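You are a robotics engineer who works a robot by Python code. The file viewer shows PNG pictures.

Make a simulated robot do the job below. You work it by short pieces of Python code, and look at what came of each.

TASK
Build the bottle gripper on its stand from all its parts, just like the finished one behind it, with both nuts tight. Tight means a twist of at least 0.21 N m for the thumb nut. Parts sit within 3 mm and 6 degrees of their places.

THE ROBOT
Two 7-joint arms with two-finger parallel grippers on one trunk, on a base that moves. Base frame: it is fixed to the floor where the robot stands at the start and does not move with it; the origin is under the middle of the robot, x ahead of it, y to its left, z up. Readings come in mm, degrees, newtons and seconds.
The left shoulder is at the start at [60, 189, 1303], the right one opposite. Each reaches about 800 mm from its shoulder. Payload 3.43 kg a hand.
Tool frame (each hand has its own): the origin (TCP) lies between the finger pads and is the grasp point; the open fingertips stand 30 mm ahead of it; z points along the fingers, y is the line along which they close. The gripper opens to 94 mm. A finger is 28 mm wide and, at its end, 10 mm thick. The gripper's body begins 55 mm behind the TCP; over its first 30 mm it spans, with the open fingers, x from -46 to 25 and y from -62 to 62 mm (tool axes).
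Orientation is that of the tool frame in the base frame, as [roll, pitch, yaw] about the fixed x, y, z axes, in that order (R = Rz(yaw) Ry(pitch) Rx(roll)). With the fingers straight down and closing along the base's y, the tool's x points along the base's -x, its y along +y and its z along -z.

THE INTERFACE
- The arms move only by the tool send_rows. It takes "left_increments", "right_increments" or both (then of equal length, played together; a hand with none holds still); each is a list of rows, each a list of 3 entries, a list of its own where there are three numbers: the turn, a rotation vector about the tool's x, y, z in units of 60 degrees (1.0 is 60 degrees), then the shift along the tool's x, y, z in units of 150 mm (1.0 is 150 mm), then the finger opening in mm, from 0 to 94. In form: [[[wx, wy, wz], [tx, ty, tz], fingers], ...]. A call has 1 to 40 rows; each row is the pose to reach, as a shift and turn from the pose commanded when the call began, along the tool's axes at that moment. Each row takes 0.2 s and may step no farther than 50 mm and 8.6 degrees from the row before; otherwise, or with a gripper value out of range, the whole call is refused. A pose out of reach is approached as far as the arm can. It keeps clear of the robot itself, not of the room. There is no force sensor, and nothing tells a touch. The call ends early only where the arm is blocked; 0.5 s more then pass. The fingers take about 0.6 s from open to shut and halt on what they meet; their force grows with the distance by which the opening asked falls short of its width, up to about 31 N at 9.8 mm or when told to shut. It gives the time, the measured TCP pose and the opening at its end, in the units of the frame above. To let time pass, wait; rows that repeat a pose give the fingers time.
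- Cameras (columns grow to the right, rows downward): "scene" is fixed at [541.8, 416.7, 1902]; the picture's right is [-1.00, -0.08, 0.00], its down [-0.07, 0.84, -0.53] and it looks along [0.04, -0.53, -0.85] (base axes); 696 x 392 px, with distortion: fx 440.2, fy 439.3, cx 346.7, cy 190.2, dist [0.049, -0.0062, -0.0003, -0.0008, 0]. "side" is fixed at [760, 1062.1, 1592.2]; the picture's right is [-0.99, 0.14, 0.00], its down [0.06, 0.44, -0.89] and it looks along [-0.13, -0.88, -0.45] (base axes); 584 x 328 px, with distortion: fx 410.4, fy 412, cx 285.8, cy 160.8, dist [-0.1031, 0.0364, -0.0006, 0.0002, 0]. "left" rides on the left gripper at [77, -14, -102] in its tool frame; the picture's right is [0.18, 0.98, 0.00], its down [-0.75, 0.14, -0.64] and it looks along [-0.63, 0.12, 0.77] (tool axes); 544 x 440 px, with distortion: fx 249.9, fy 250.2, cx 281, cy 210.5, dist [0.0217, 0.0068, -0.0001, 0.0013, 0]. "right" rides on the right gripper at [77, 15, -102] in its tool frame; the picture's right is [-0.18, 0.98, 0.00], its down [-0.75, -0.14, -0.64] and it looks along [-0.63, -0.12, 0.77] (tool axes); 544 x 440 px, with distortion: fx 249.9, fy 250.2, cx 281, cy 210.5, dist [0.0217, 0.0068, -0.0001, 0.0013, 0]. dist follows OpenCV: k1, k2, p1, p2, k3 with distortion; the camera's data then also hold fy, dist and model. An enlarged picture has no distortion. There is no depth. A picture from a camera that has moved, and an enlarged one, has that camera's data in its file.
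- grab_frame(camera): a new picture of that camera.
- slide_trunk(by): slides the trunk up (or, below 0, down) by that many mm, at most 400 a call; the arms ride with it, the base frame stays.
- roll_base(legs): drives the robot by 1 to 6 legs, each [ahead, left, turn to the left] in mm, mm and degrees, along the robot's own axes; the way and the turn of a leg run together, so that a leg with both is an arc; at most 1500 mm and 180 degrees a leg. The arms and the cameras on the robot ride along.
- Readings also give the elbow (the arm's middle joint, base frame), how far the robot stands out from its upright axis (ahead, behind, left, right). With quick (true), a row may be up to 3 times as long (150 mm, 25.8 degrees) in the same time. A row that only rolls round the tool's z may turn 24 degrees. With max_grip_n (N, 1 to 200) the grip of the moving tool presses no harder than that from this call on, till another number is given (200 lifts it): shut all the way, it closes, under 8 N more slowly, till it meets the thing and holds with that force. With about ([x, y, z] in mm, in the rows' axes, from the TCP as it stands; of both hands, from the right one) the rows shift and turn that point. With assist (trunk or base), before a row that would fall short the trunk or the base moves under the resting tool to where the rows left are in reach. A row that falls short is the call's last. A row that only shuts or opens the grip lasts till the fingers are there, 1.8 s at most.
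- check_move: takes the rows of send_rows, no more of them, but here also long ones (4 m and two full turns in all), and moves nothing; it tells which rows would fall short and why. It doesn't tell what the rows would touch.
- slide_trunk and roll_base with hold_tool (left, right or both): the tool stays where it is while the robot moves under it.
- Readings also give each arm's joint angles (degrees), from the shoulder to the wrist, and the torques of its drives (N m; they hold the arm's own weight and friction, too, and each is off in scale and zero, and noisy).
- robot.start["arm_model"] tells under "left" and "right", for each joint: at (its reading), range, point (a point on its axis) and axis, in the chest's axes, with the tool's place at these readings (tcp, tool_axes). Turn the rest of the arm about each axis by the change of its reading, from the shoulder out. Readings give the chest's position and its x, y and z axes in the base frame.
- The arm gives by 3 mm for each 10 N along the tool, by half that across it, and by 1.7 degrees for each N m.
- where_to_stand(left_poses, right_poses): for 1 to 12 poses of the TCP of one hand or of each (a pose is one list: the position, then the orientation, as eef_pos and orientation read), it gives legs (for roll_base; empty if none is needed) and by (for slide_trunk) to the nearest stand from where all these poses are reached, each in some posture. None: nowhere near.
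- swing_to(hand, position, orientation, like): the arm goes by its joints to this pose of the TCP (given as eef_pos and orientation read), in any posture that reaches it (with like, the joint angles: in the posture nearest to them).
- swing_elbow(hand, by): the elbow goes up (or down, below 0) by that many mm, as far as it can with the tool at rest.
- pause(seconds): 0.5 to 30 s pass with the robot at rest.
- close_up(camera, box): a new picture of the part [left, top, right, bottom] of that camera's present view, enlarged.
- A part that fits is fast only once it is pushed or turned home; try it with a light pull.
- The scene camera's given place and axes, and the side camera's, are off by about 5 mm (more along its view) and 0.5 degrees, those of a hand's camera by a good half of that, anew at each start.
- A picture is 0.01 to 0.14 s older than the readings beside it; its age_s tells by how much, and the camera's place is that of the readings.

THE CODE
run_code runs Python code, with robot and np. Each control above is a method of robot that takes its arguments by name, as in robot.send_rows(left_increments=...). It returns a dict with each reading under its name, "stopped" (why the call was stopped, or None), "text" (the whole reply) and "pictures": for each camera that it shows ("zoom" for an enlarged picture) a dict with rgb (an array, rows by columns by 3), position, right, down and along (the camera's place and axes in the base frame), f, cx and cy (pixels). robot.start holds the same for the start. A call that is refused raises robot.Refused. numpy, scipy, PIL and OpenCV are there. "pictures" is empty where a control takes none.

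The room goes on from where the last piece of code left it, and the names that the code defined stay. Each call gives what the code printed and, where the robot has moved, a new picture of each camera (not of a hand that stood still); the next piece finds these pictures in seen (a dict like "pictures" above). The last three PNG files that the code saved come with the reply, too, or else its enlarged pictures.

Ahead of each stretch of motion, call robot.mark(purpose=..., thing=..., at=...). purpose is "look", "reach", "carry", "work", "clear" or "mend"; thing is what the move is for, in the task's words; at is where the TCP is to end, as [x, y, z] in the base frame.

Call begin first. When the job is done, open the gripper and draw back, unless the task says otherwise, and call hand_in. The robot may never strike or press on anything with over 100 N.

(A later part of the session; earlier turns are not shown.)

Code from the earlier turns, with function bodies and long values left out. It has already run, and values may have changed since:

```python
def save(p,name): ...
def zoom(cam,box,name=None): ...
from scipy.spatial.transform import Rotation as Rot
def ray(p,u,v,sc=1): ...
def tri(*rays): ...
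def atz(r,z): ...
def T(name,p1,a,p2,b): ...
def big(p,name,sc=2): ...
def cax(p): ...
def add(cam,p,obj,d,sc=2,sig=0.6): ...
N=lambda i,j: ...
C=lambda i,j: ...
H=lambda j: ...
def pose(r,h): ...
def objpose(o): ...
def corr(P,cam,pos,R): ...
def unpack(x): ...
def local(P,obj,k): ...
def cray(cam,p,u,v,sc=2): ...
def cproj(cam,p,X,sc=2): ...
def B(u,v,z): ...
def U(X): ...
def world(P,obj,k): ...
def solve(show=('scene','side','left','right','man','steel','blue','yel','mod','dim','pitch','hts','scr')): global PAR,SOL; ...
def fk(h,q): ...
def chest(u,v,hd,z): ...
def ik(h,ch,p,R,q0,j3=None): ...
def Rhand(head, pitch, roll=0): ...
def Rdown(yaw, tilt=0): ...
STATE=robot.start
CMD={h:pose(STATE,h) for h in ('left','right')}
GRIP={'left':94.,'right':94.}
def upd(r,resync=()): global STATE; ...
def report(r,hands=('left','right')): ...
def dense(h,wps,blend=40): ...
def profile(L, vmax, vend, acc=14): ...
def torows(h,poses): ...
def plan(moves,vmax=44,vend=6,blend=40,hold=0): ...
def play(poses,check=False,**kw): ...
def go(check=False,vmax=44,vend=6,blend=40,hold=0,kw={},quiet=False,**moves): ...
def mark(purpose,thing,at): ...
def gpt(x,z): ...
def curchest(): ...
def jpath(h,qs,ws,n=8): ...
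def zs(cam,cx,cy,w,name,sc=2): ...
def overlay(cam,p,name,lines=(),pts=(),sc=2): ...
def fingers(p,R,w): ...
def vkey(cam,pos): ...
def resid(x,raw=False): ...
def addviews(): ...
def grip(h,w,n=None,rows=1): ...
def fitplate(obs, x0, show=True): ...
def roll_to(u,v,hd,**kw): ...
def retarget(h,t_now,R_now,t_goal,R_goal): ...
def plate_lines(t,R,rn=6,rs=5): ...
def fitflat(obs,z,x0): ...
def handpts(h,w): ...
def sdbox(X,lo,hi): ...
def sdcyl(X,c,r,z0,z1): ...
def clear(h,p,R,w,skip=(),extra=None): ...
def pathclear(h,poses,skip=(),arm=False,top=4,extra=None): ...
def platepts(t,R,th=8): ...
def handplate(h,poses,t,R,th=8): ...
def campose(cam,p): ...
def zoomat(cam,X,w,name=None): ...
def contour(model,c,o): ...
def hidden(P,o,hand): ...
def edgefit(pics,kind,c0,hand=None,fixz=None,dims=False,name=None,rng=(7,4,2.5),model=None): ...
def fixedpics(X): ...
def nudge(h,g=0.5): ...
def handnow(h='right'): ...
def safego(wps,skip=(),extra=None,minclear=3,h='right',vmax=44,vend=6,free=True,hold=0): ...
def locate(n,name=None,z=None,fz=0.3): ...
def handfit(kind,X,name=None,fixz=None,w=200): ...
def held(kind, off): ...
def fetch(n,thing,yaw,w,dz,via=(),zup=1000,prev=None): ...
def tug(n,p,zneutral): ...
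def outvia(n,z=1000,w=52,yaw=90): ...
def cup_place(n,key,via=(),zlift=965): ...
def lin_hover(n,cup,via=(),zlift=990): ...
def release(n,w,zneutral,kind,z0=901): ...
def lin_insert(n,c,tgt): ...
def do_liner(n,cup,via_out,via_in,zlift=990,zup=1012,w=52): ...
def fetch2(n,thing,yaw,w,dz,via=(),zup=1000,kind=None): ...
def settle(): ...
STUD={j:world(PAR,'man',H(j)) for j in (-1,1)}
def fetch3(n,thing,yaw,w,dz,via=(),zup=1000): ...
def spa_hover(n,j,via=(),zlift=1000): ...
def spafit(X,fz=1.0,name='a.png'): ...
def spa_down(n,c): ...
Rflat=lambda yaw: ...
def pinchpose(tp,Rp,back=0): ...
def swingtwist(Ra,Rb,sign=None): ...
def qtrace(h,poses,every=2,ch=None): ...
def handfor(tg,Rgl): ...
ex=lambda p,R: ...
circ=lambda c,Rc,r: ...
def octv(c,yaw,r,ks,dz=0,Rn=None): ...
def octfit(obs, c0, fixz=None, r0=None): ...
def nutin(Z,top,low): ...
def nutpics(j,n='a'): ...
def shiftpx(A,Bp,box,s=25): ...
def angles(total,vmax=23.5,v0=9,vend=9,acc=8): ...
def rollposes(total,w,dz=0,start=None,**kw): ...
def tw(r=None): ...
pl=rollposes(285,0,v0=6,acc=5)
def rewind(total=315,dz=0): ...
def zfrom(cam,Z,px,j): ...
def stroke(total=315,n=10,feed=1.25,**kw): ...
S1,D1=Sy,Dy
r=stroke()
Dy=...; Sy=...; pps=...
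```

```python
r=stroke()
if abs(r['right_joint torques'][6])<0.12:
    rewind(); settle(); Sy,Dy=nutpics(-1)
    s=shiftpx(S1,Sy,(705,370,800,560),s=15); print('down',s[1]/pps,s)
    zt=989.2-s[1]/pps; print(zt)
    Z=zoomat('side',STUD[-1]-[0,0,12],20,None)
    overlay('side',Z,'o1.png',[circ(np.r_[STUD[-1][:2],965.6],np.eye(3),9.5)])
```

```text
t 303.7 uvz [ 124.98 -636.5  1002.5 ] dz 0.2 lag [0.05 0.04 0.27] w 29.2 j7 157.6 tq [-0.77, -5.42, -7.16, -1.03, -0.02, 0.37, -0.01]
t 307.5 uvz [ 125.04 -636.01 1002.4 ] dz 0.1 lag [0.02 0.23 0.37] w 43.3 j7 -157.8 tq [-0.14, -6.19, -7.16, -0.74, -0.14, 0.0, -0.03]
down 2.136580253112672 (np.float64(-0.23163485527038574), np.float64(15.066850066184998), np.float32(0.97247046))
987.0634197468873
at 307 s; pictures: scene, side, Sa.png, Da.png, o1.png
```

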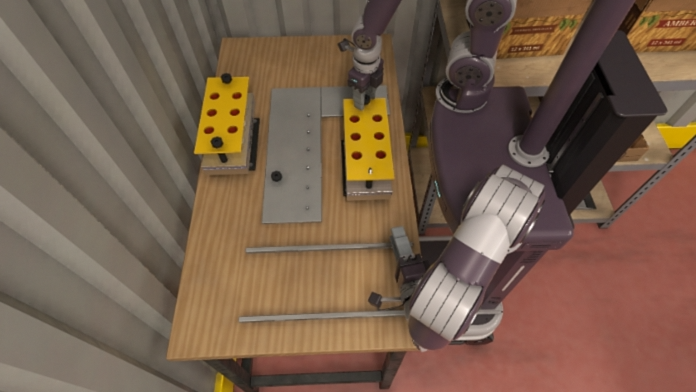

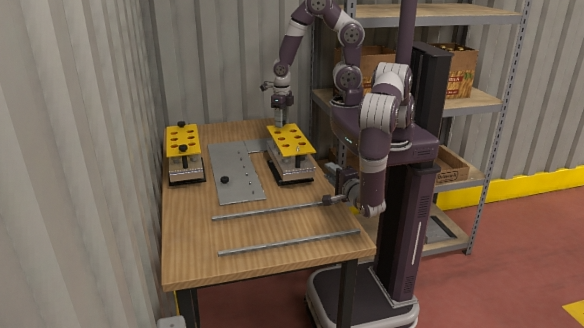

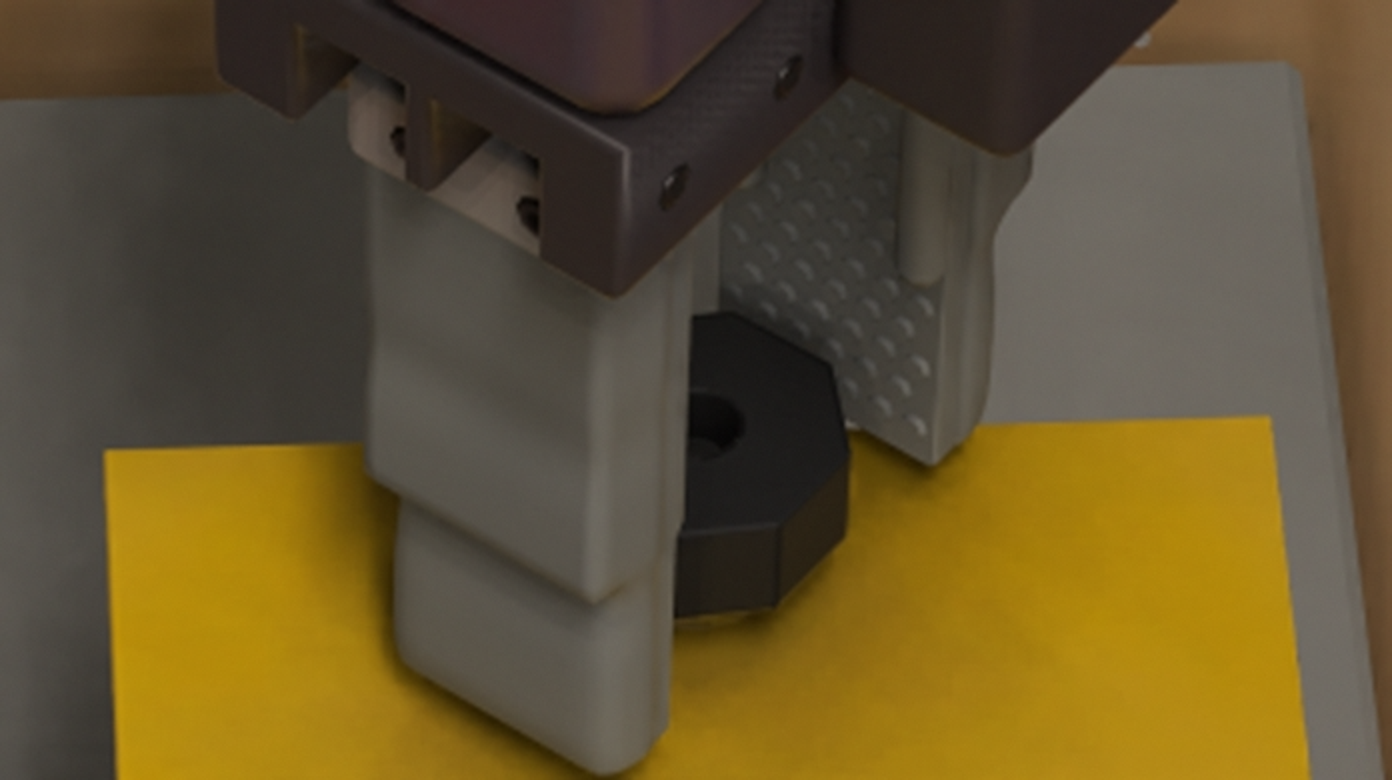

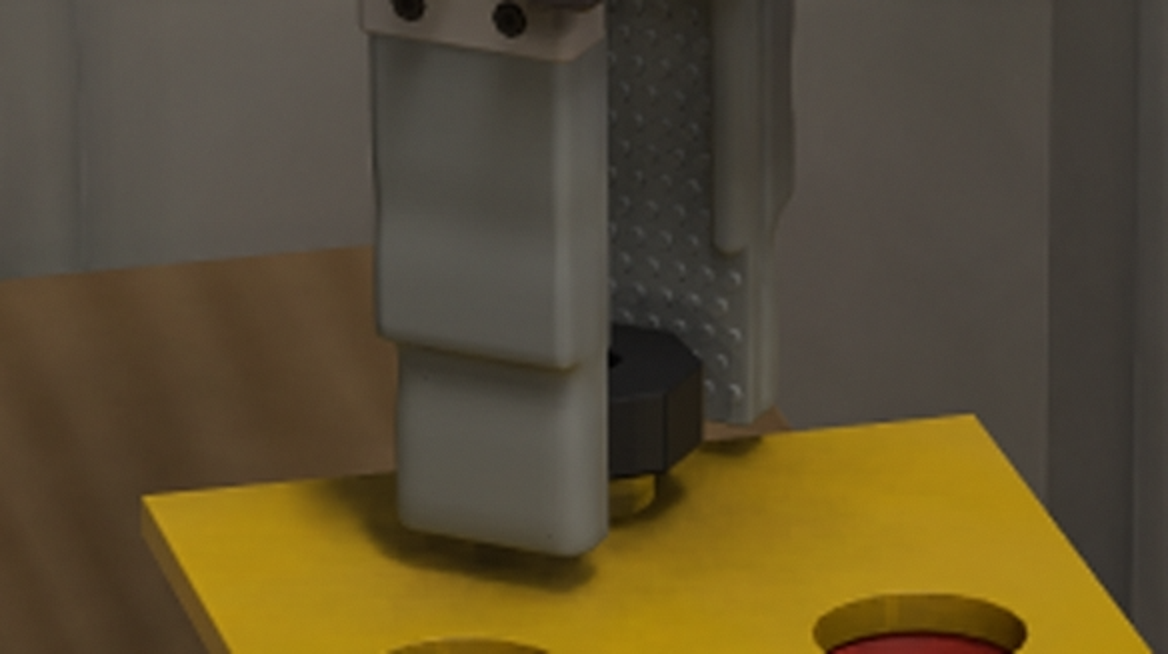

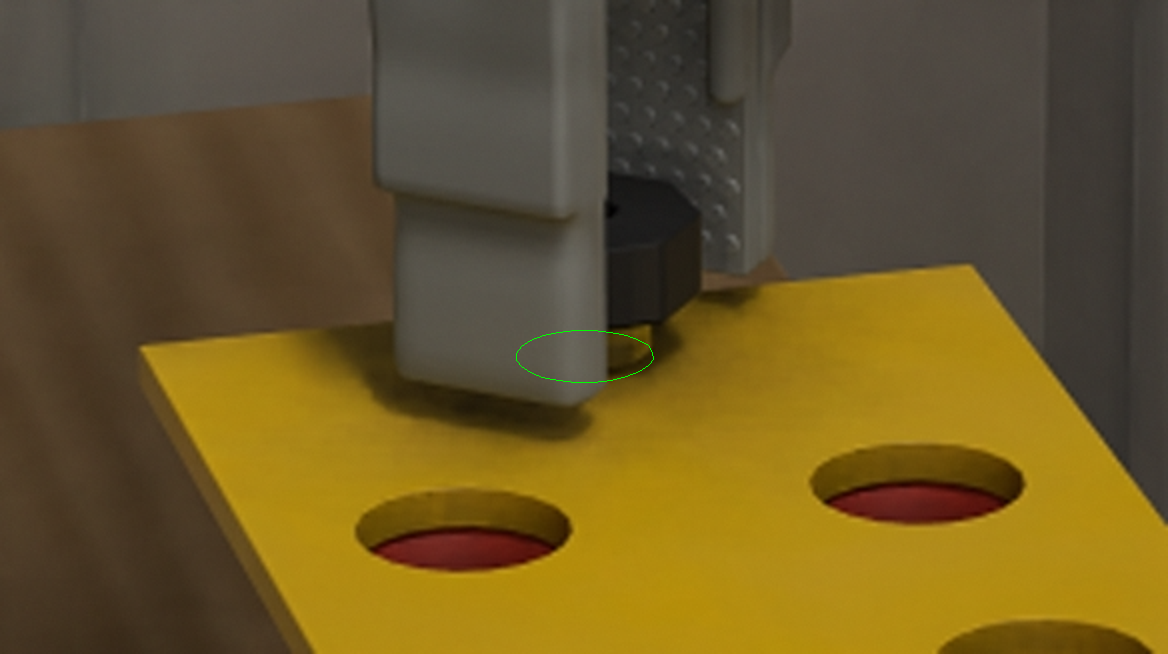

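```python
r=stroke(225)
if abs(r['right_joint torques'][6])<0.09:
    r=stroke(90,vmax=16,v0=9,vend=6)
settle()
ZN=zs('right',283,172,120,'o1.png')
```

```text
t 311.8 uvz [ 125.17 -636.62 1002.1 ] dz 0.6 lag [-0.04  0.26 -0.03] w 29.4 j7 68.7 tq [-1.02, -5.59, -7.17, -1.12, -0.1, 0.28, 0.02]
t 313.5 uvz [ 125.61 -637.18 1001.2 ] dz 0.0 lag [ 0.26 -0.06 -0.23] w 29.4 j7 158.7 tq [-0.73, -5.89, -6.79, -0.99, 0.01, 0.03, 0.0]
at 313 s; pictures: scene, right, side, o1.png
```

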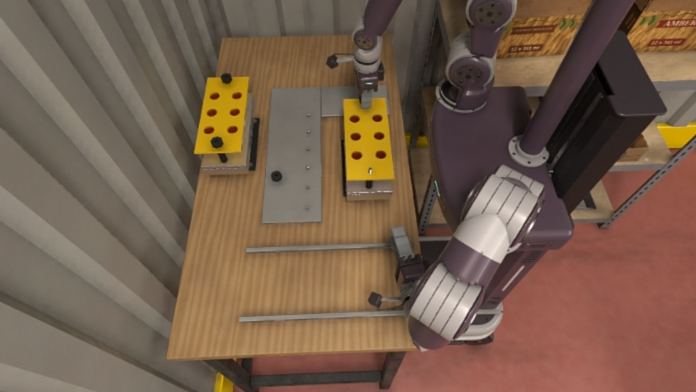

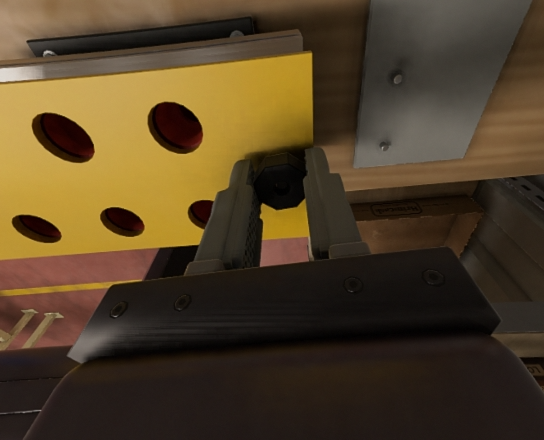

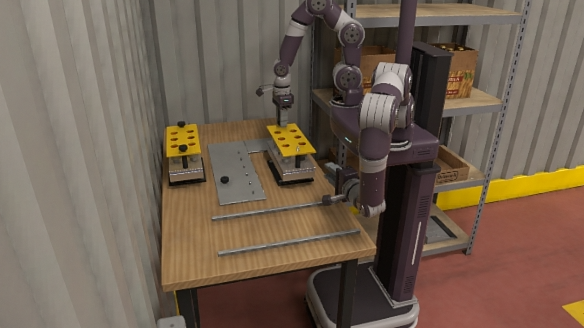

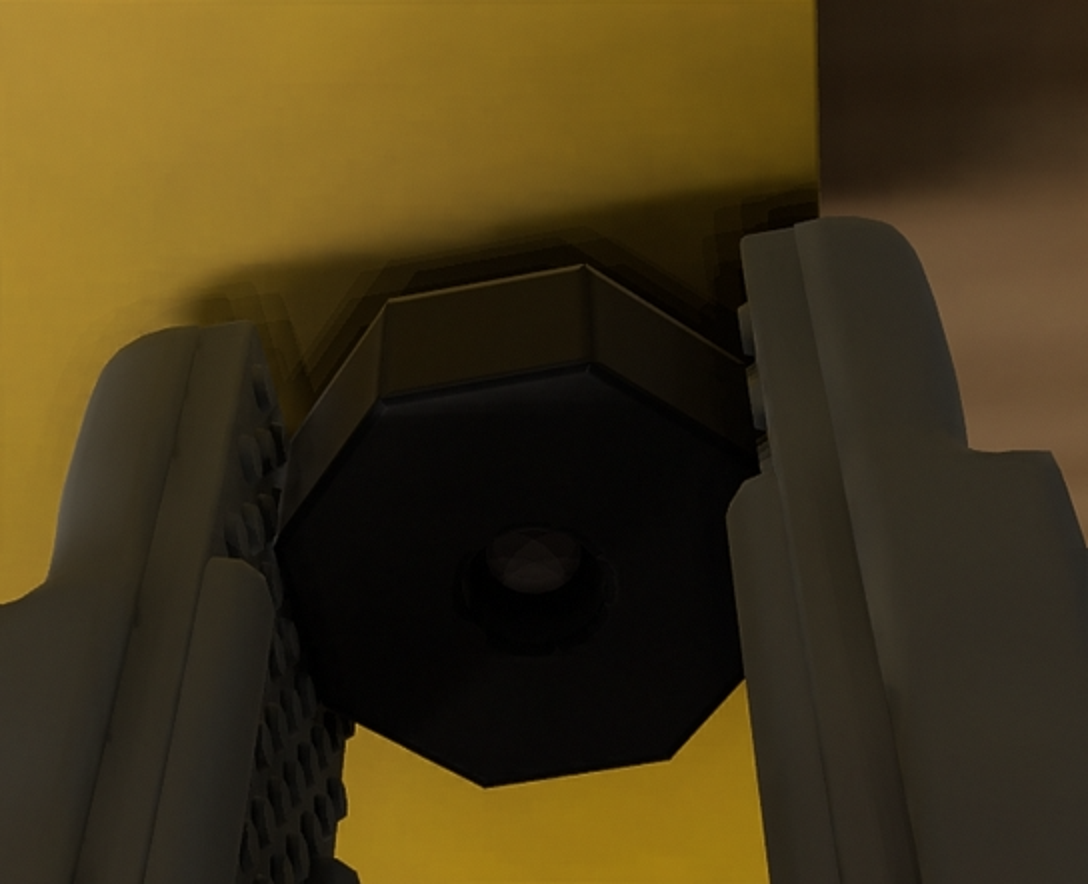

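```python
rewind(270); settle(); Sy,Dy=nutpics(-1)
s=shiftpx(S1,Sy,(705,370,800,560),s=20); print('down',s[1]/pps,s)
tot=0; LOG=[]
for step in (40,25,20,20,15,15,15,15,15,15):
    r=stroke(step,n=12,vmax=14,v0=8,vend=5); tot+=step; LOG.append((tot,r['right_joint torques'][6]))
    if abs(r['right_joint torques'][6])>0.08 or r['right_gripper_width']>29.9: break
print(LOG)
settle(); ZN=zs('right',283,172,120,'o1.png')
```

```text
t 317.0 uvz [ 125.55 -636.77 1001.  ] dz -0.2 lag [-0.16  0.15  0.07] w 43.1 j7 -113.1 tq [-0.05, -6.09, -6.93, -1.35, -0.19, 0.04, 0.01]
down 3.1247848314717706 (np.float64(0.7183123826980591), np.float64(22.03552357852459), np.float32(0.914997))
t 319.3 uvz [ 125.91 -636.31 1001.8 ] dz 0.8 lag [-0.08 -0.11  0.27] w 29.2 j7 -72.2 tq [-0.77, -4.99, -5.95, -0.47, 0.05, 0.2, -0.02]
t 320.2 uvz [ 125.91 -636.31 1001.7 ] dz 0.7 lag [-0.05  0.03 -0.03] w 29.2 j7 -46.7 tq [-0.74, -5.68, -5.86, -0.19, 0.05, 0.17, -0.04]
t 321.0 uvz [ 126.   -636.42 1001.6 ] dz 0.7 lag [-0.15 -0.02  0.27] w 29.2 j7 -26.9 tq [-0.9, -5.13, -6.05, -0.26, -0.05, 0.3, -0.01]
t 322.2 uvz [ 125.9  -636.41 1001.5 ] dz 0.7 lag [-0.37  0.23  0.27] w 29.2 j7 -6.8 tq [-0.85, -4.46, -5.93, -0.73, -0.08, 0.42, 0.03]
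t 323.0 uvz [ 125.99 -636.52 1001.4 ] dz 0.6 lag [-0.19  0.2   0.27] w 29.2 j7 8.0 tq [-0.85, -4.71, -5.97, -0.34, 0.11, 0.37, 0.02]
t 323.9 uvz [ 125.99 -636.52 1001.4 ] dz 0.7 lag [-0.22  0.17  0.37] w 29.2 j7 23.2 tq [-0.79, -5.2, -6.1, -0.4, 0.05, 0.35, -0.03]
t 324.8 uvz [ 127.33 -637.07 1000.5 ] dz -0.2 lag [-0.06  0.15 -0.13] w 29.3 j7 38.0 tq [-0.6, -5.17, -6.23, -0.4, 0.02, 0.29, 0.02]
t 325.7 uvz [ 127.33 -637.07 1000.5 ] dz -0.1 lag [-0.1   0.15  0.17] w 29.2 j7 53.0 tq [-1.2, -4.9, -5.48, 0.42, 0.06, 0.3, 0.1]
[(40, -0.02), (65, -0.04), (85, -0.01), (105, 0.03), (120, 0.02), (135, -0.03), (150, 0.02), (165, 0.1)]
at 326 s; pictures: scene, right, side, Sa.png, Da.png, o1.png
```

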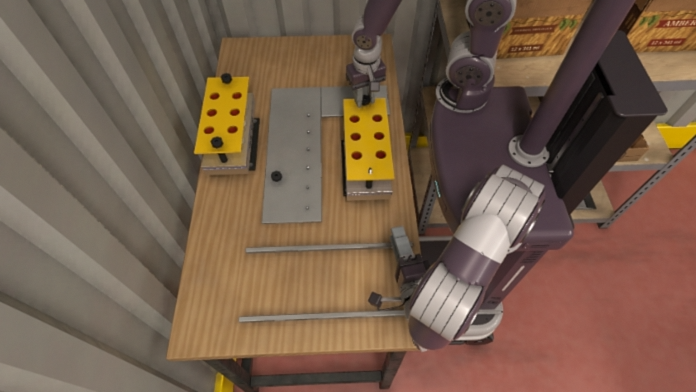

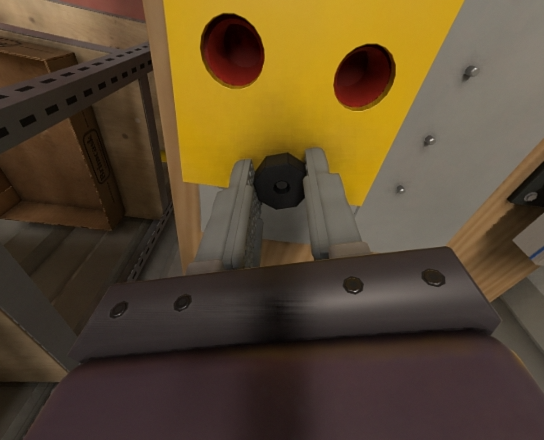

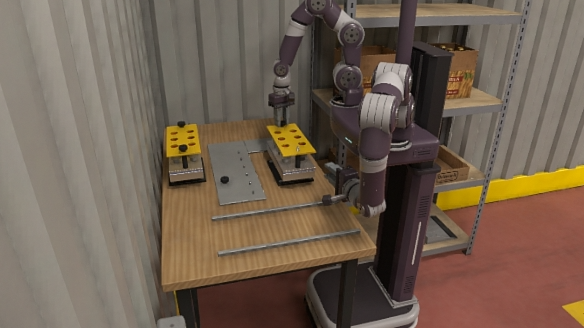

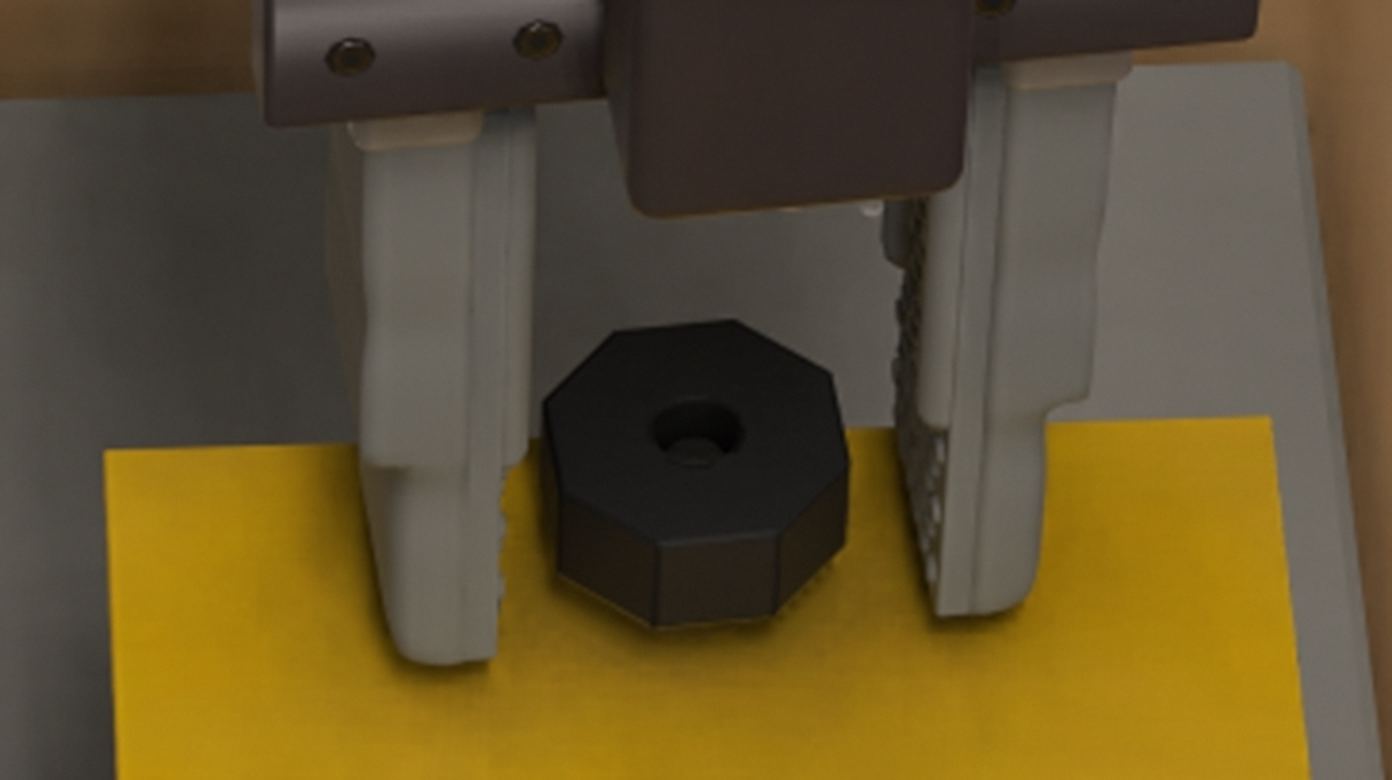

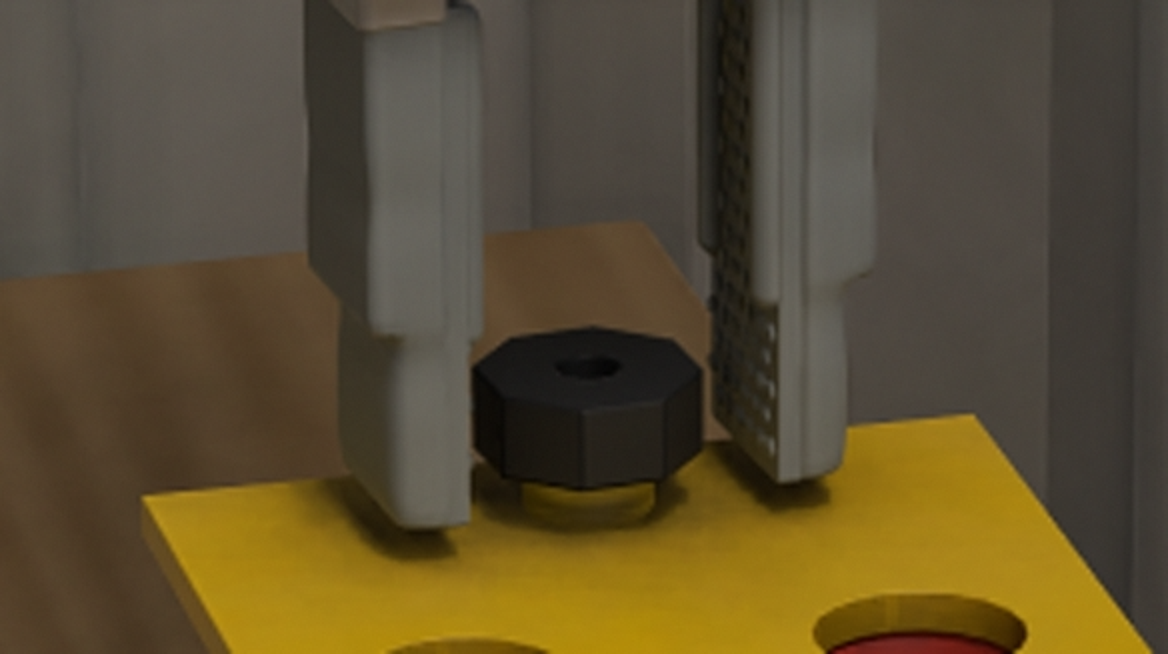

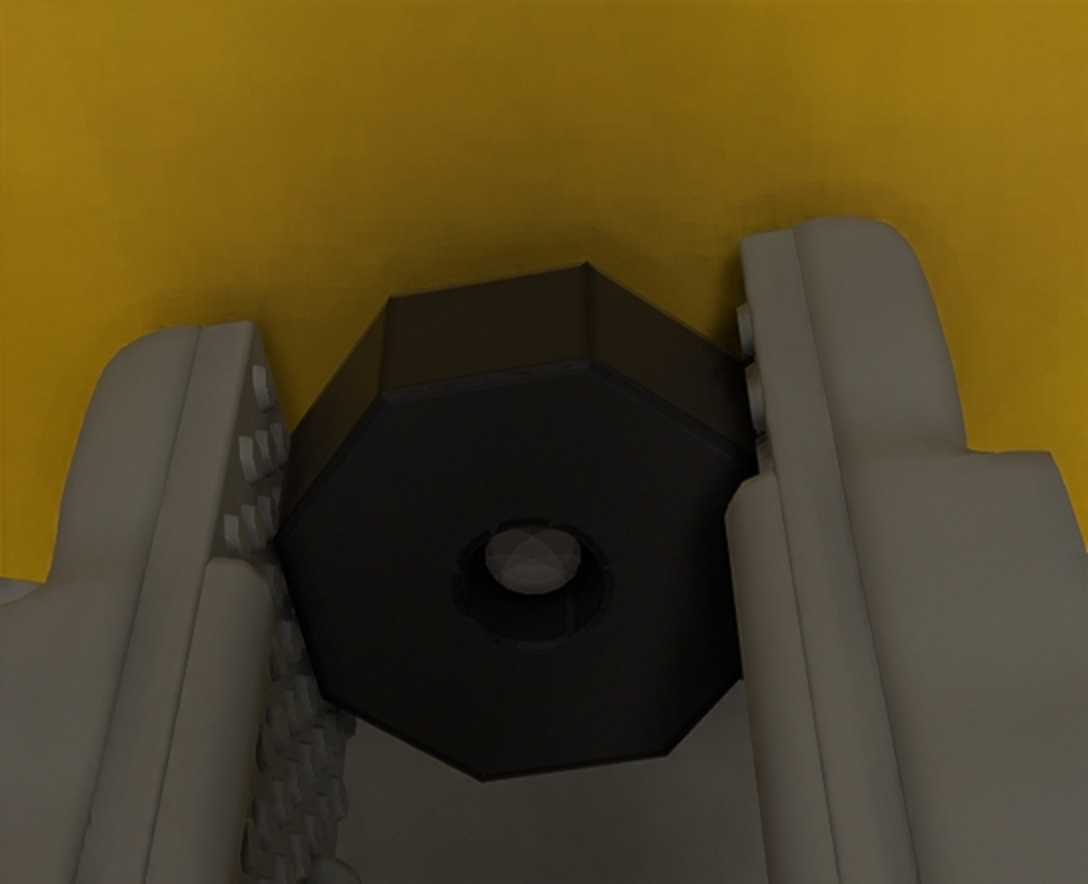

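```python
def twist(step,n):
    r=play({'right':rollposes(step,0,vmax=8,v0=6,vend=4)},max_grip_n=n); tw(); return r
for i in range(5):
    r=twist(10,20); tot+=10; tq=r['right_joint torques'][6]; LOG.append((tot,tq))
    if tq>0.30 or r['right_gripper_width']>29.9: break
print(LOG[-6:])
settle(); ZN=zs('right',283,172,120,'o1.png')
```

```text
t 326.5 uvz [ 127.33 -637.07 1000.4 ] dz -0.2 lag [-0.23  0.15 -0.03] w 29.0 j7 63.3 tq [-0.89, -5.13, -5.76, -0.47, 0.22, -0.12, 0.08]
t 327.2 uvz [ 127.33 -637.07 1000.4 ] dz -0.2 lag [-0.05  0.16  0.07] w 29.0 j7 73.2 tq [-1.06, -5.28, -5.93, -0.84, 0.06, -0.12, 0.05]
t 327.8 uvz [ 127.23 -637.06 1000.4 ] dz -0.2 lag [-0.07  0.17  0.37] w 29.0 j7 82.9 tq [-0.93, -5.1, -6.66, -1.41, 0.18, -0.01, 0.09]
t 328.7 uvz [ 127.23 -637.06 1000.4 ] dz -0.2 lag [-0.1   0.08  0.37] w 29.0 j7 93.1 tq [-1.41, -5.86, -6.2, -0.56, 0.34, -0.19, 0.09]
t 329.4 uvz [ 127.23 -637.06 1000.3 ] dz -0.3 lag [0.09 0.2  0.37] w 29.0 j7 102.8 tq [-0.49, -5.83, -6.01, -0.35, 0.01, 0.03, 0.04]
[(165, 0.1), (175, 0.08), (185, 0.05), (195, 0.09), (205, 0.09), (215, 0.04)]
at 329 s; pictures: scene, right, side, o1.png
```

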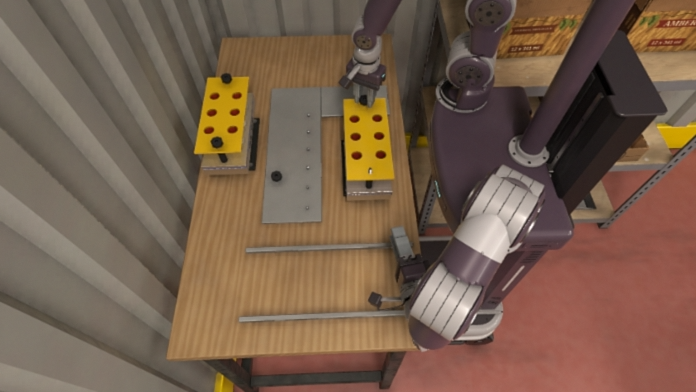

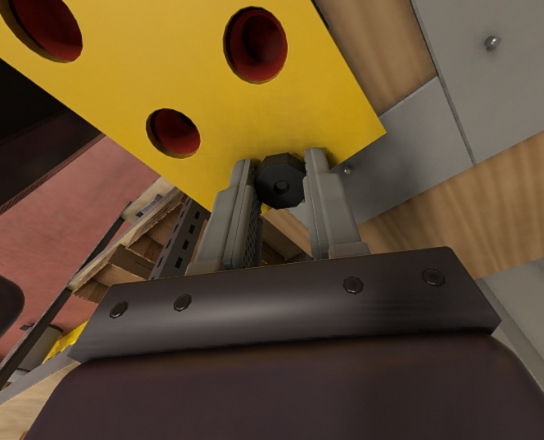

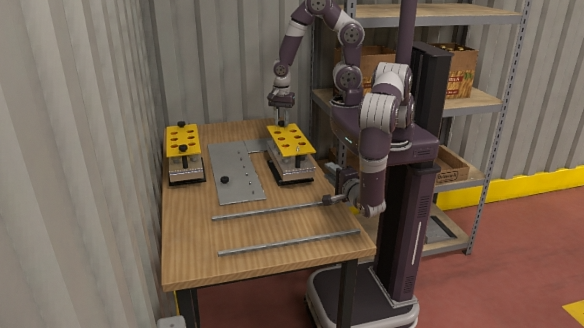

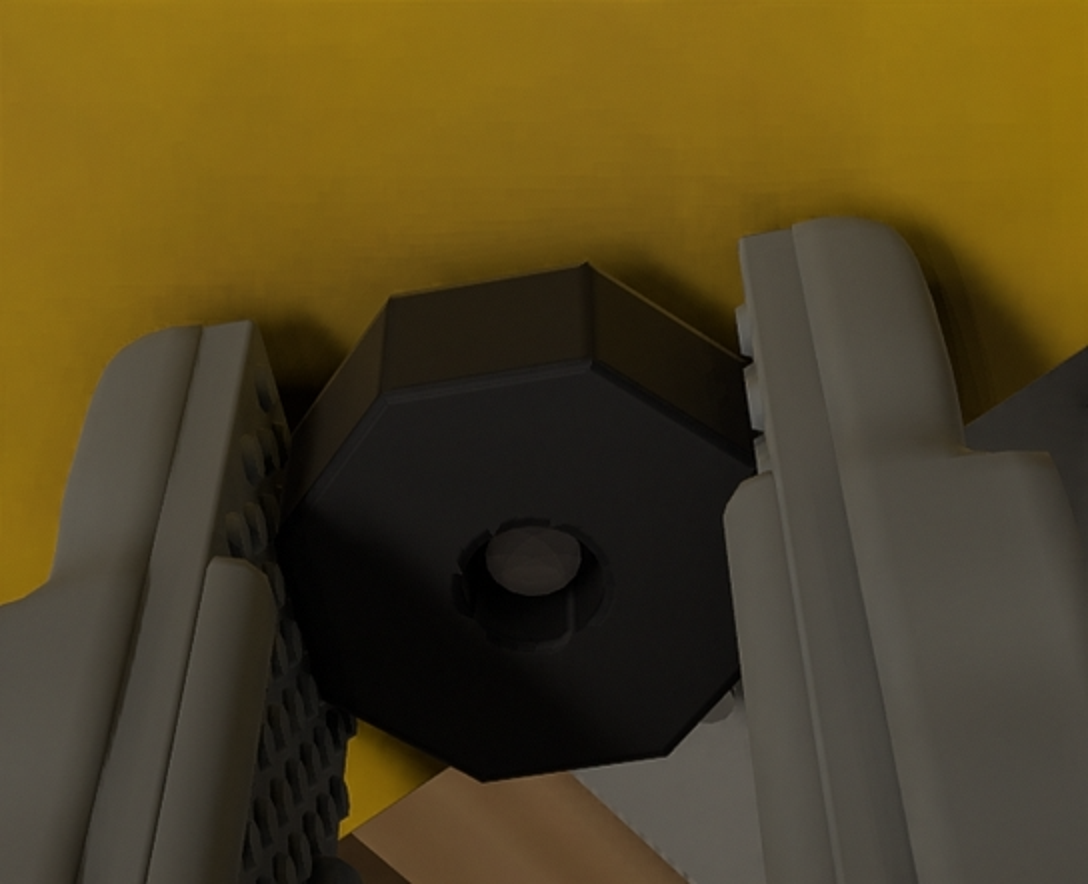

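```python
for i in range(3):
    r=twist(20,20); tot+=20; tq=r['right_joint torques'][6]; LOG.append((tot,tq))
    if tq>0.25 or r['right_gripper_width']>29.6: break
print(LOG[-6:])
settle(); ZN=zs('right',283,172,120,'o1.png'); Sy,Dy=nutpics(-1)
```

```text
t 330.5 uvz [ 127.13 -637.05 1000.3 ] dz -0.3 lag [-0.04  0.05  0.27] w 29.0 j7 122.7 tq [-0.75, -5.21, -6.14, -0.45, 0.08, 0.36, 0.13]
t 331.7 uvz [ 127.03 -637.04 1000.2 ] dz -0.4 lag [ 0.15 -0.1   0.17] w 29.0 j7 142.4 tq [-0.74, -5.25, -6.13, -0.45, 0.17, 0.22, 0.14]
t 332.8 uvz [ 127.05 -636.94 1000.2 ] dz -0.4 lag [0.16 0.15 0.37] w 29.0 j7 162.6 tq [-0.9, -5.43, -6.02, -0.45, 0.15, 0.09, 0.21]
[(195, 0.09), (205, 0.09), (215, 0.04), (235, 0.13), (255, 0.14), (275, 0.21)]
at 333 s; pictures: scene, right, side, o1.png, Sa.png, Da.png
```

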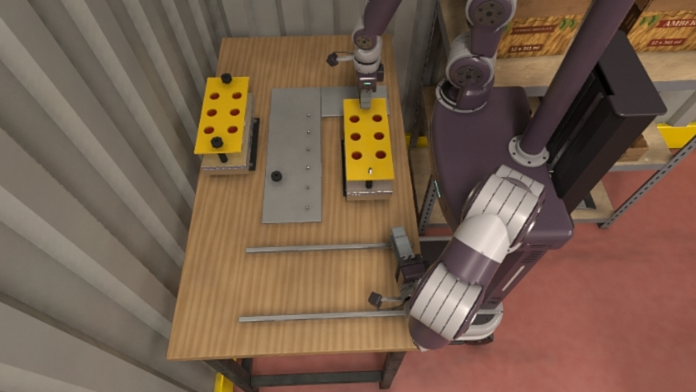

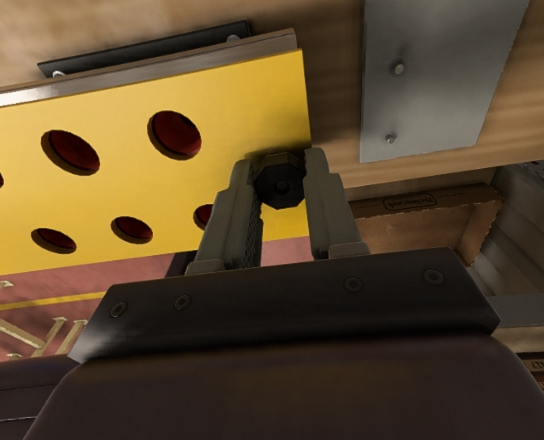

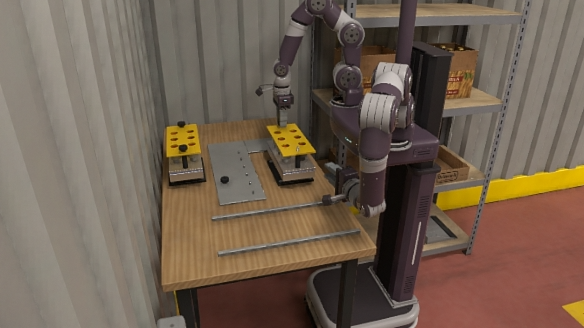

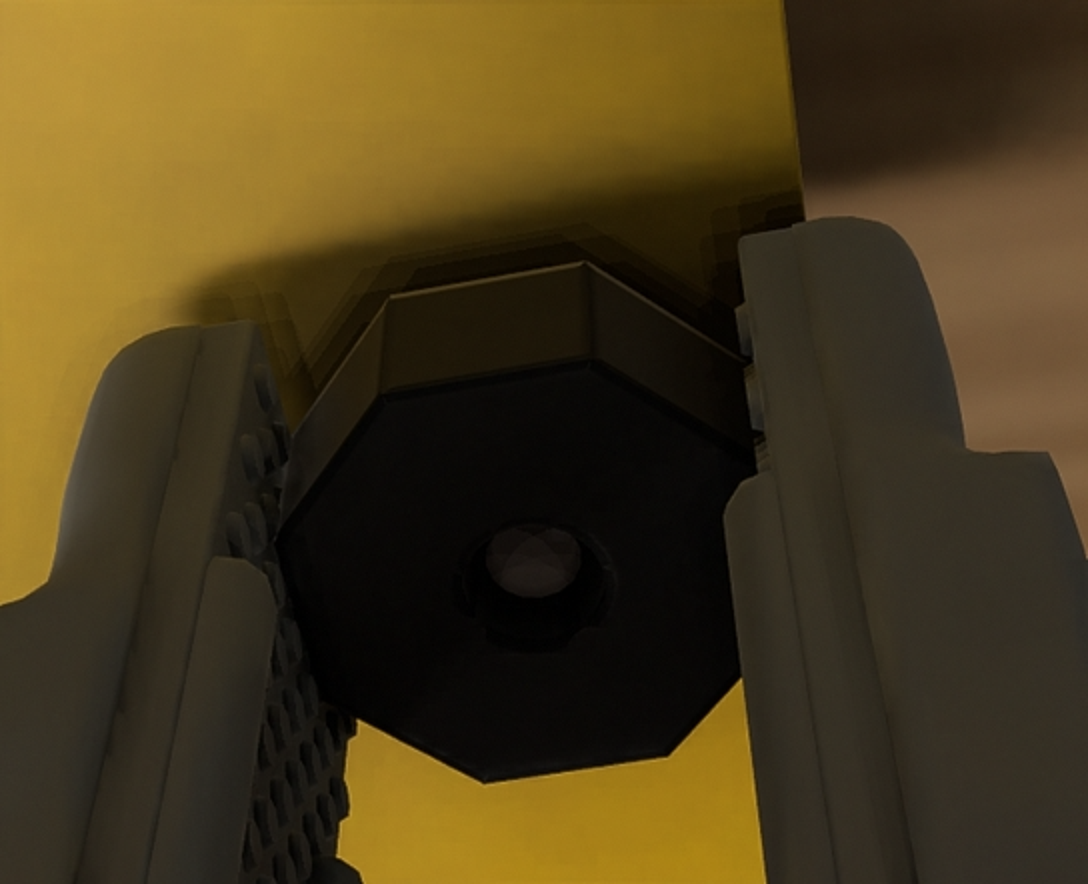

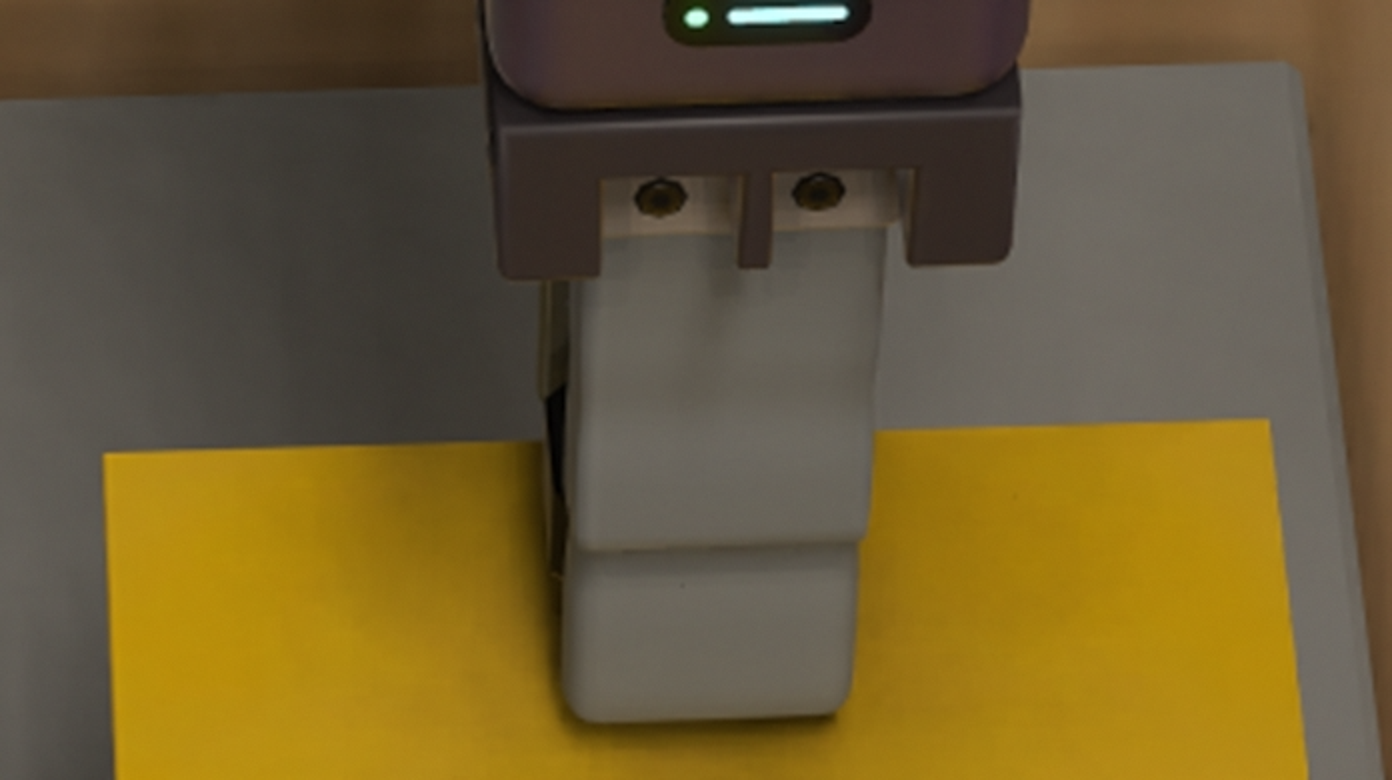

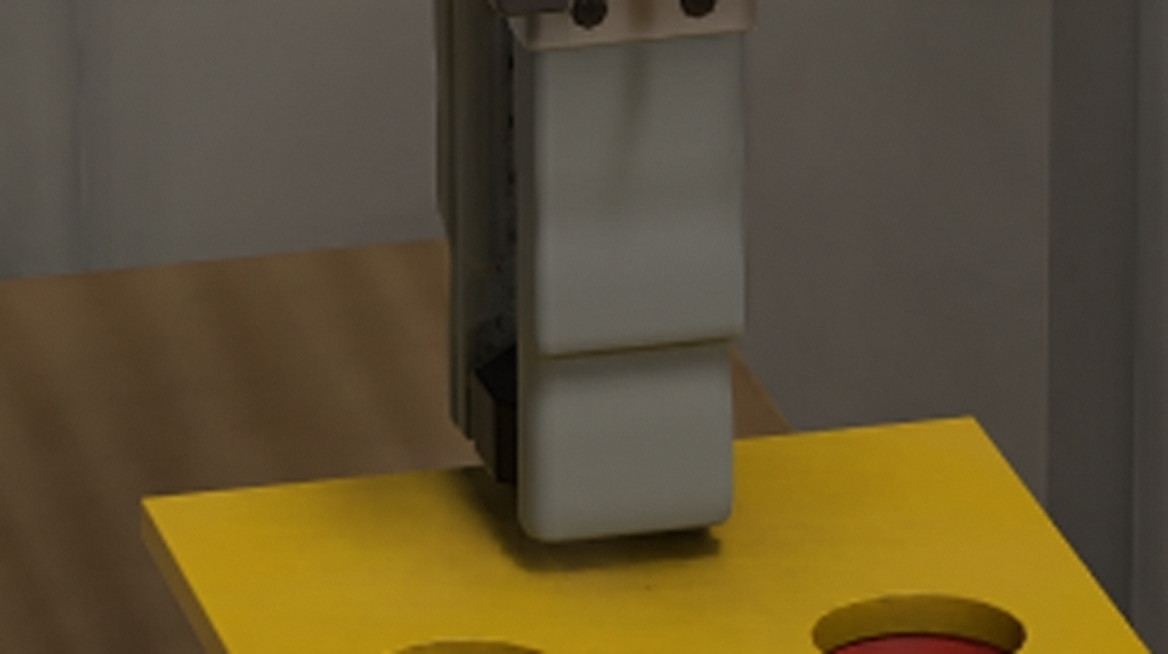

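```python
rewind(135,dz=0.5)
pc,Rc=CMD['right']; r=play({'right':[(pc,Rc,0)]},max_grip_n=24); tw()
for step in (40,25,20,15,15,15):
    r=twist(step,24); tot+=step; tq=r['right_joint torques'][6]; LOG.append((tot,tq))
    if tq>0.33 or r['right_gripper_width']>29.6: break
print(LOG[-8:])
settle(); ZN=zs('right',283,172,120,'o1.png'); Sy,Dy=nutpics(-1)
```

```text
t 335.0 uvz [ 127.28 -636.66 1000.1 ] dz -1.0 lag [-0.04  0.16  0.07] w 42.9 j7 27.7 tq [-0.25, -6.01, -7.09, -0.88, -0.13, 0.11, -0.03]
t 336.3 uvz [ 127.16 -636.85 1000.1 ] dz -1.0 lag [-0.14  0.06  0.27] w 29.0 j7 28.1 tq [-0.64, -5.85, -6.19, -0.18, -0.08, 0.23, 0.01]
t 337.9 uvz [ 127.27 -636.76 1000.  ] dz -1.1 lag [-0.14  0.26  0.57] w 29.0 j7 68.1 tq [-0.73, -6.6, -7.46, -1.59, 0.43, -0.22, 0.28]
t 338.9 uvz [ 127.53 -637.09 1000.6 ] dz -0.5 lag [-0.09  0.18  0.87] w 29.0 j7 92.5 tq [-0.64, -6.8, -7.81, -1.55, 0.48, -0.36, 0.34]
[(195, 0.09), (205, 0.09), (215, 0.04), (235, 0.13), (255, 0.14), (275, 0.21), (315, 0.28), (340, 0.34)]
at 339 s; pictures: scene, right, side, o1.png, Sa.png, Da.png
```

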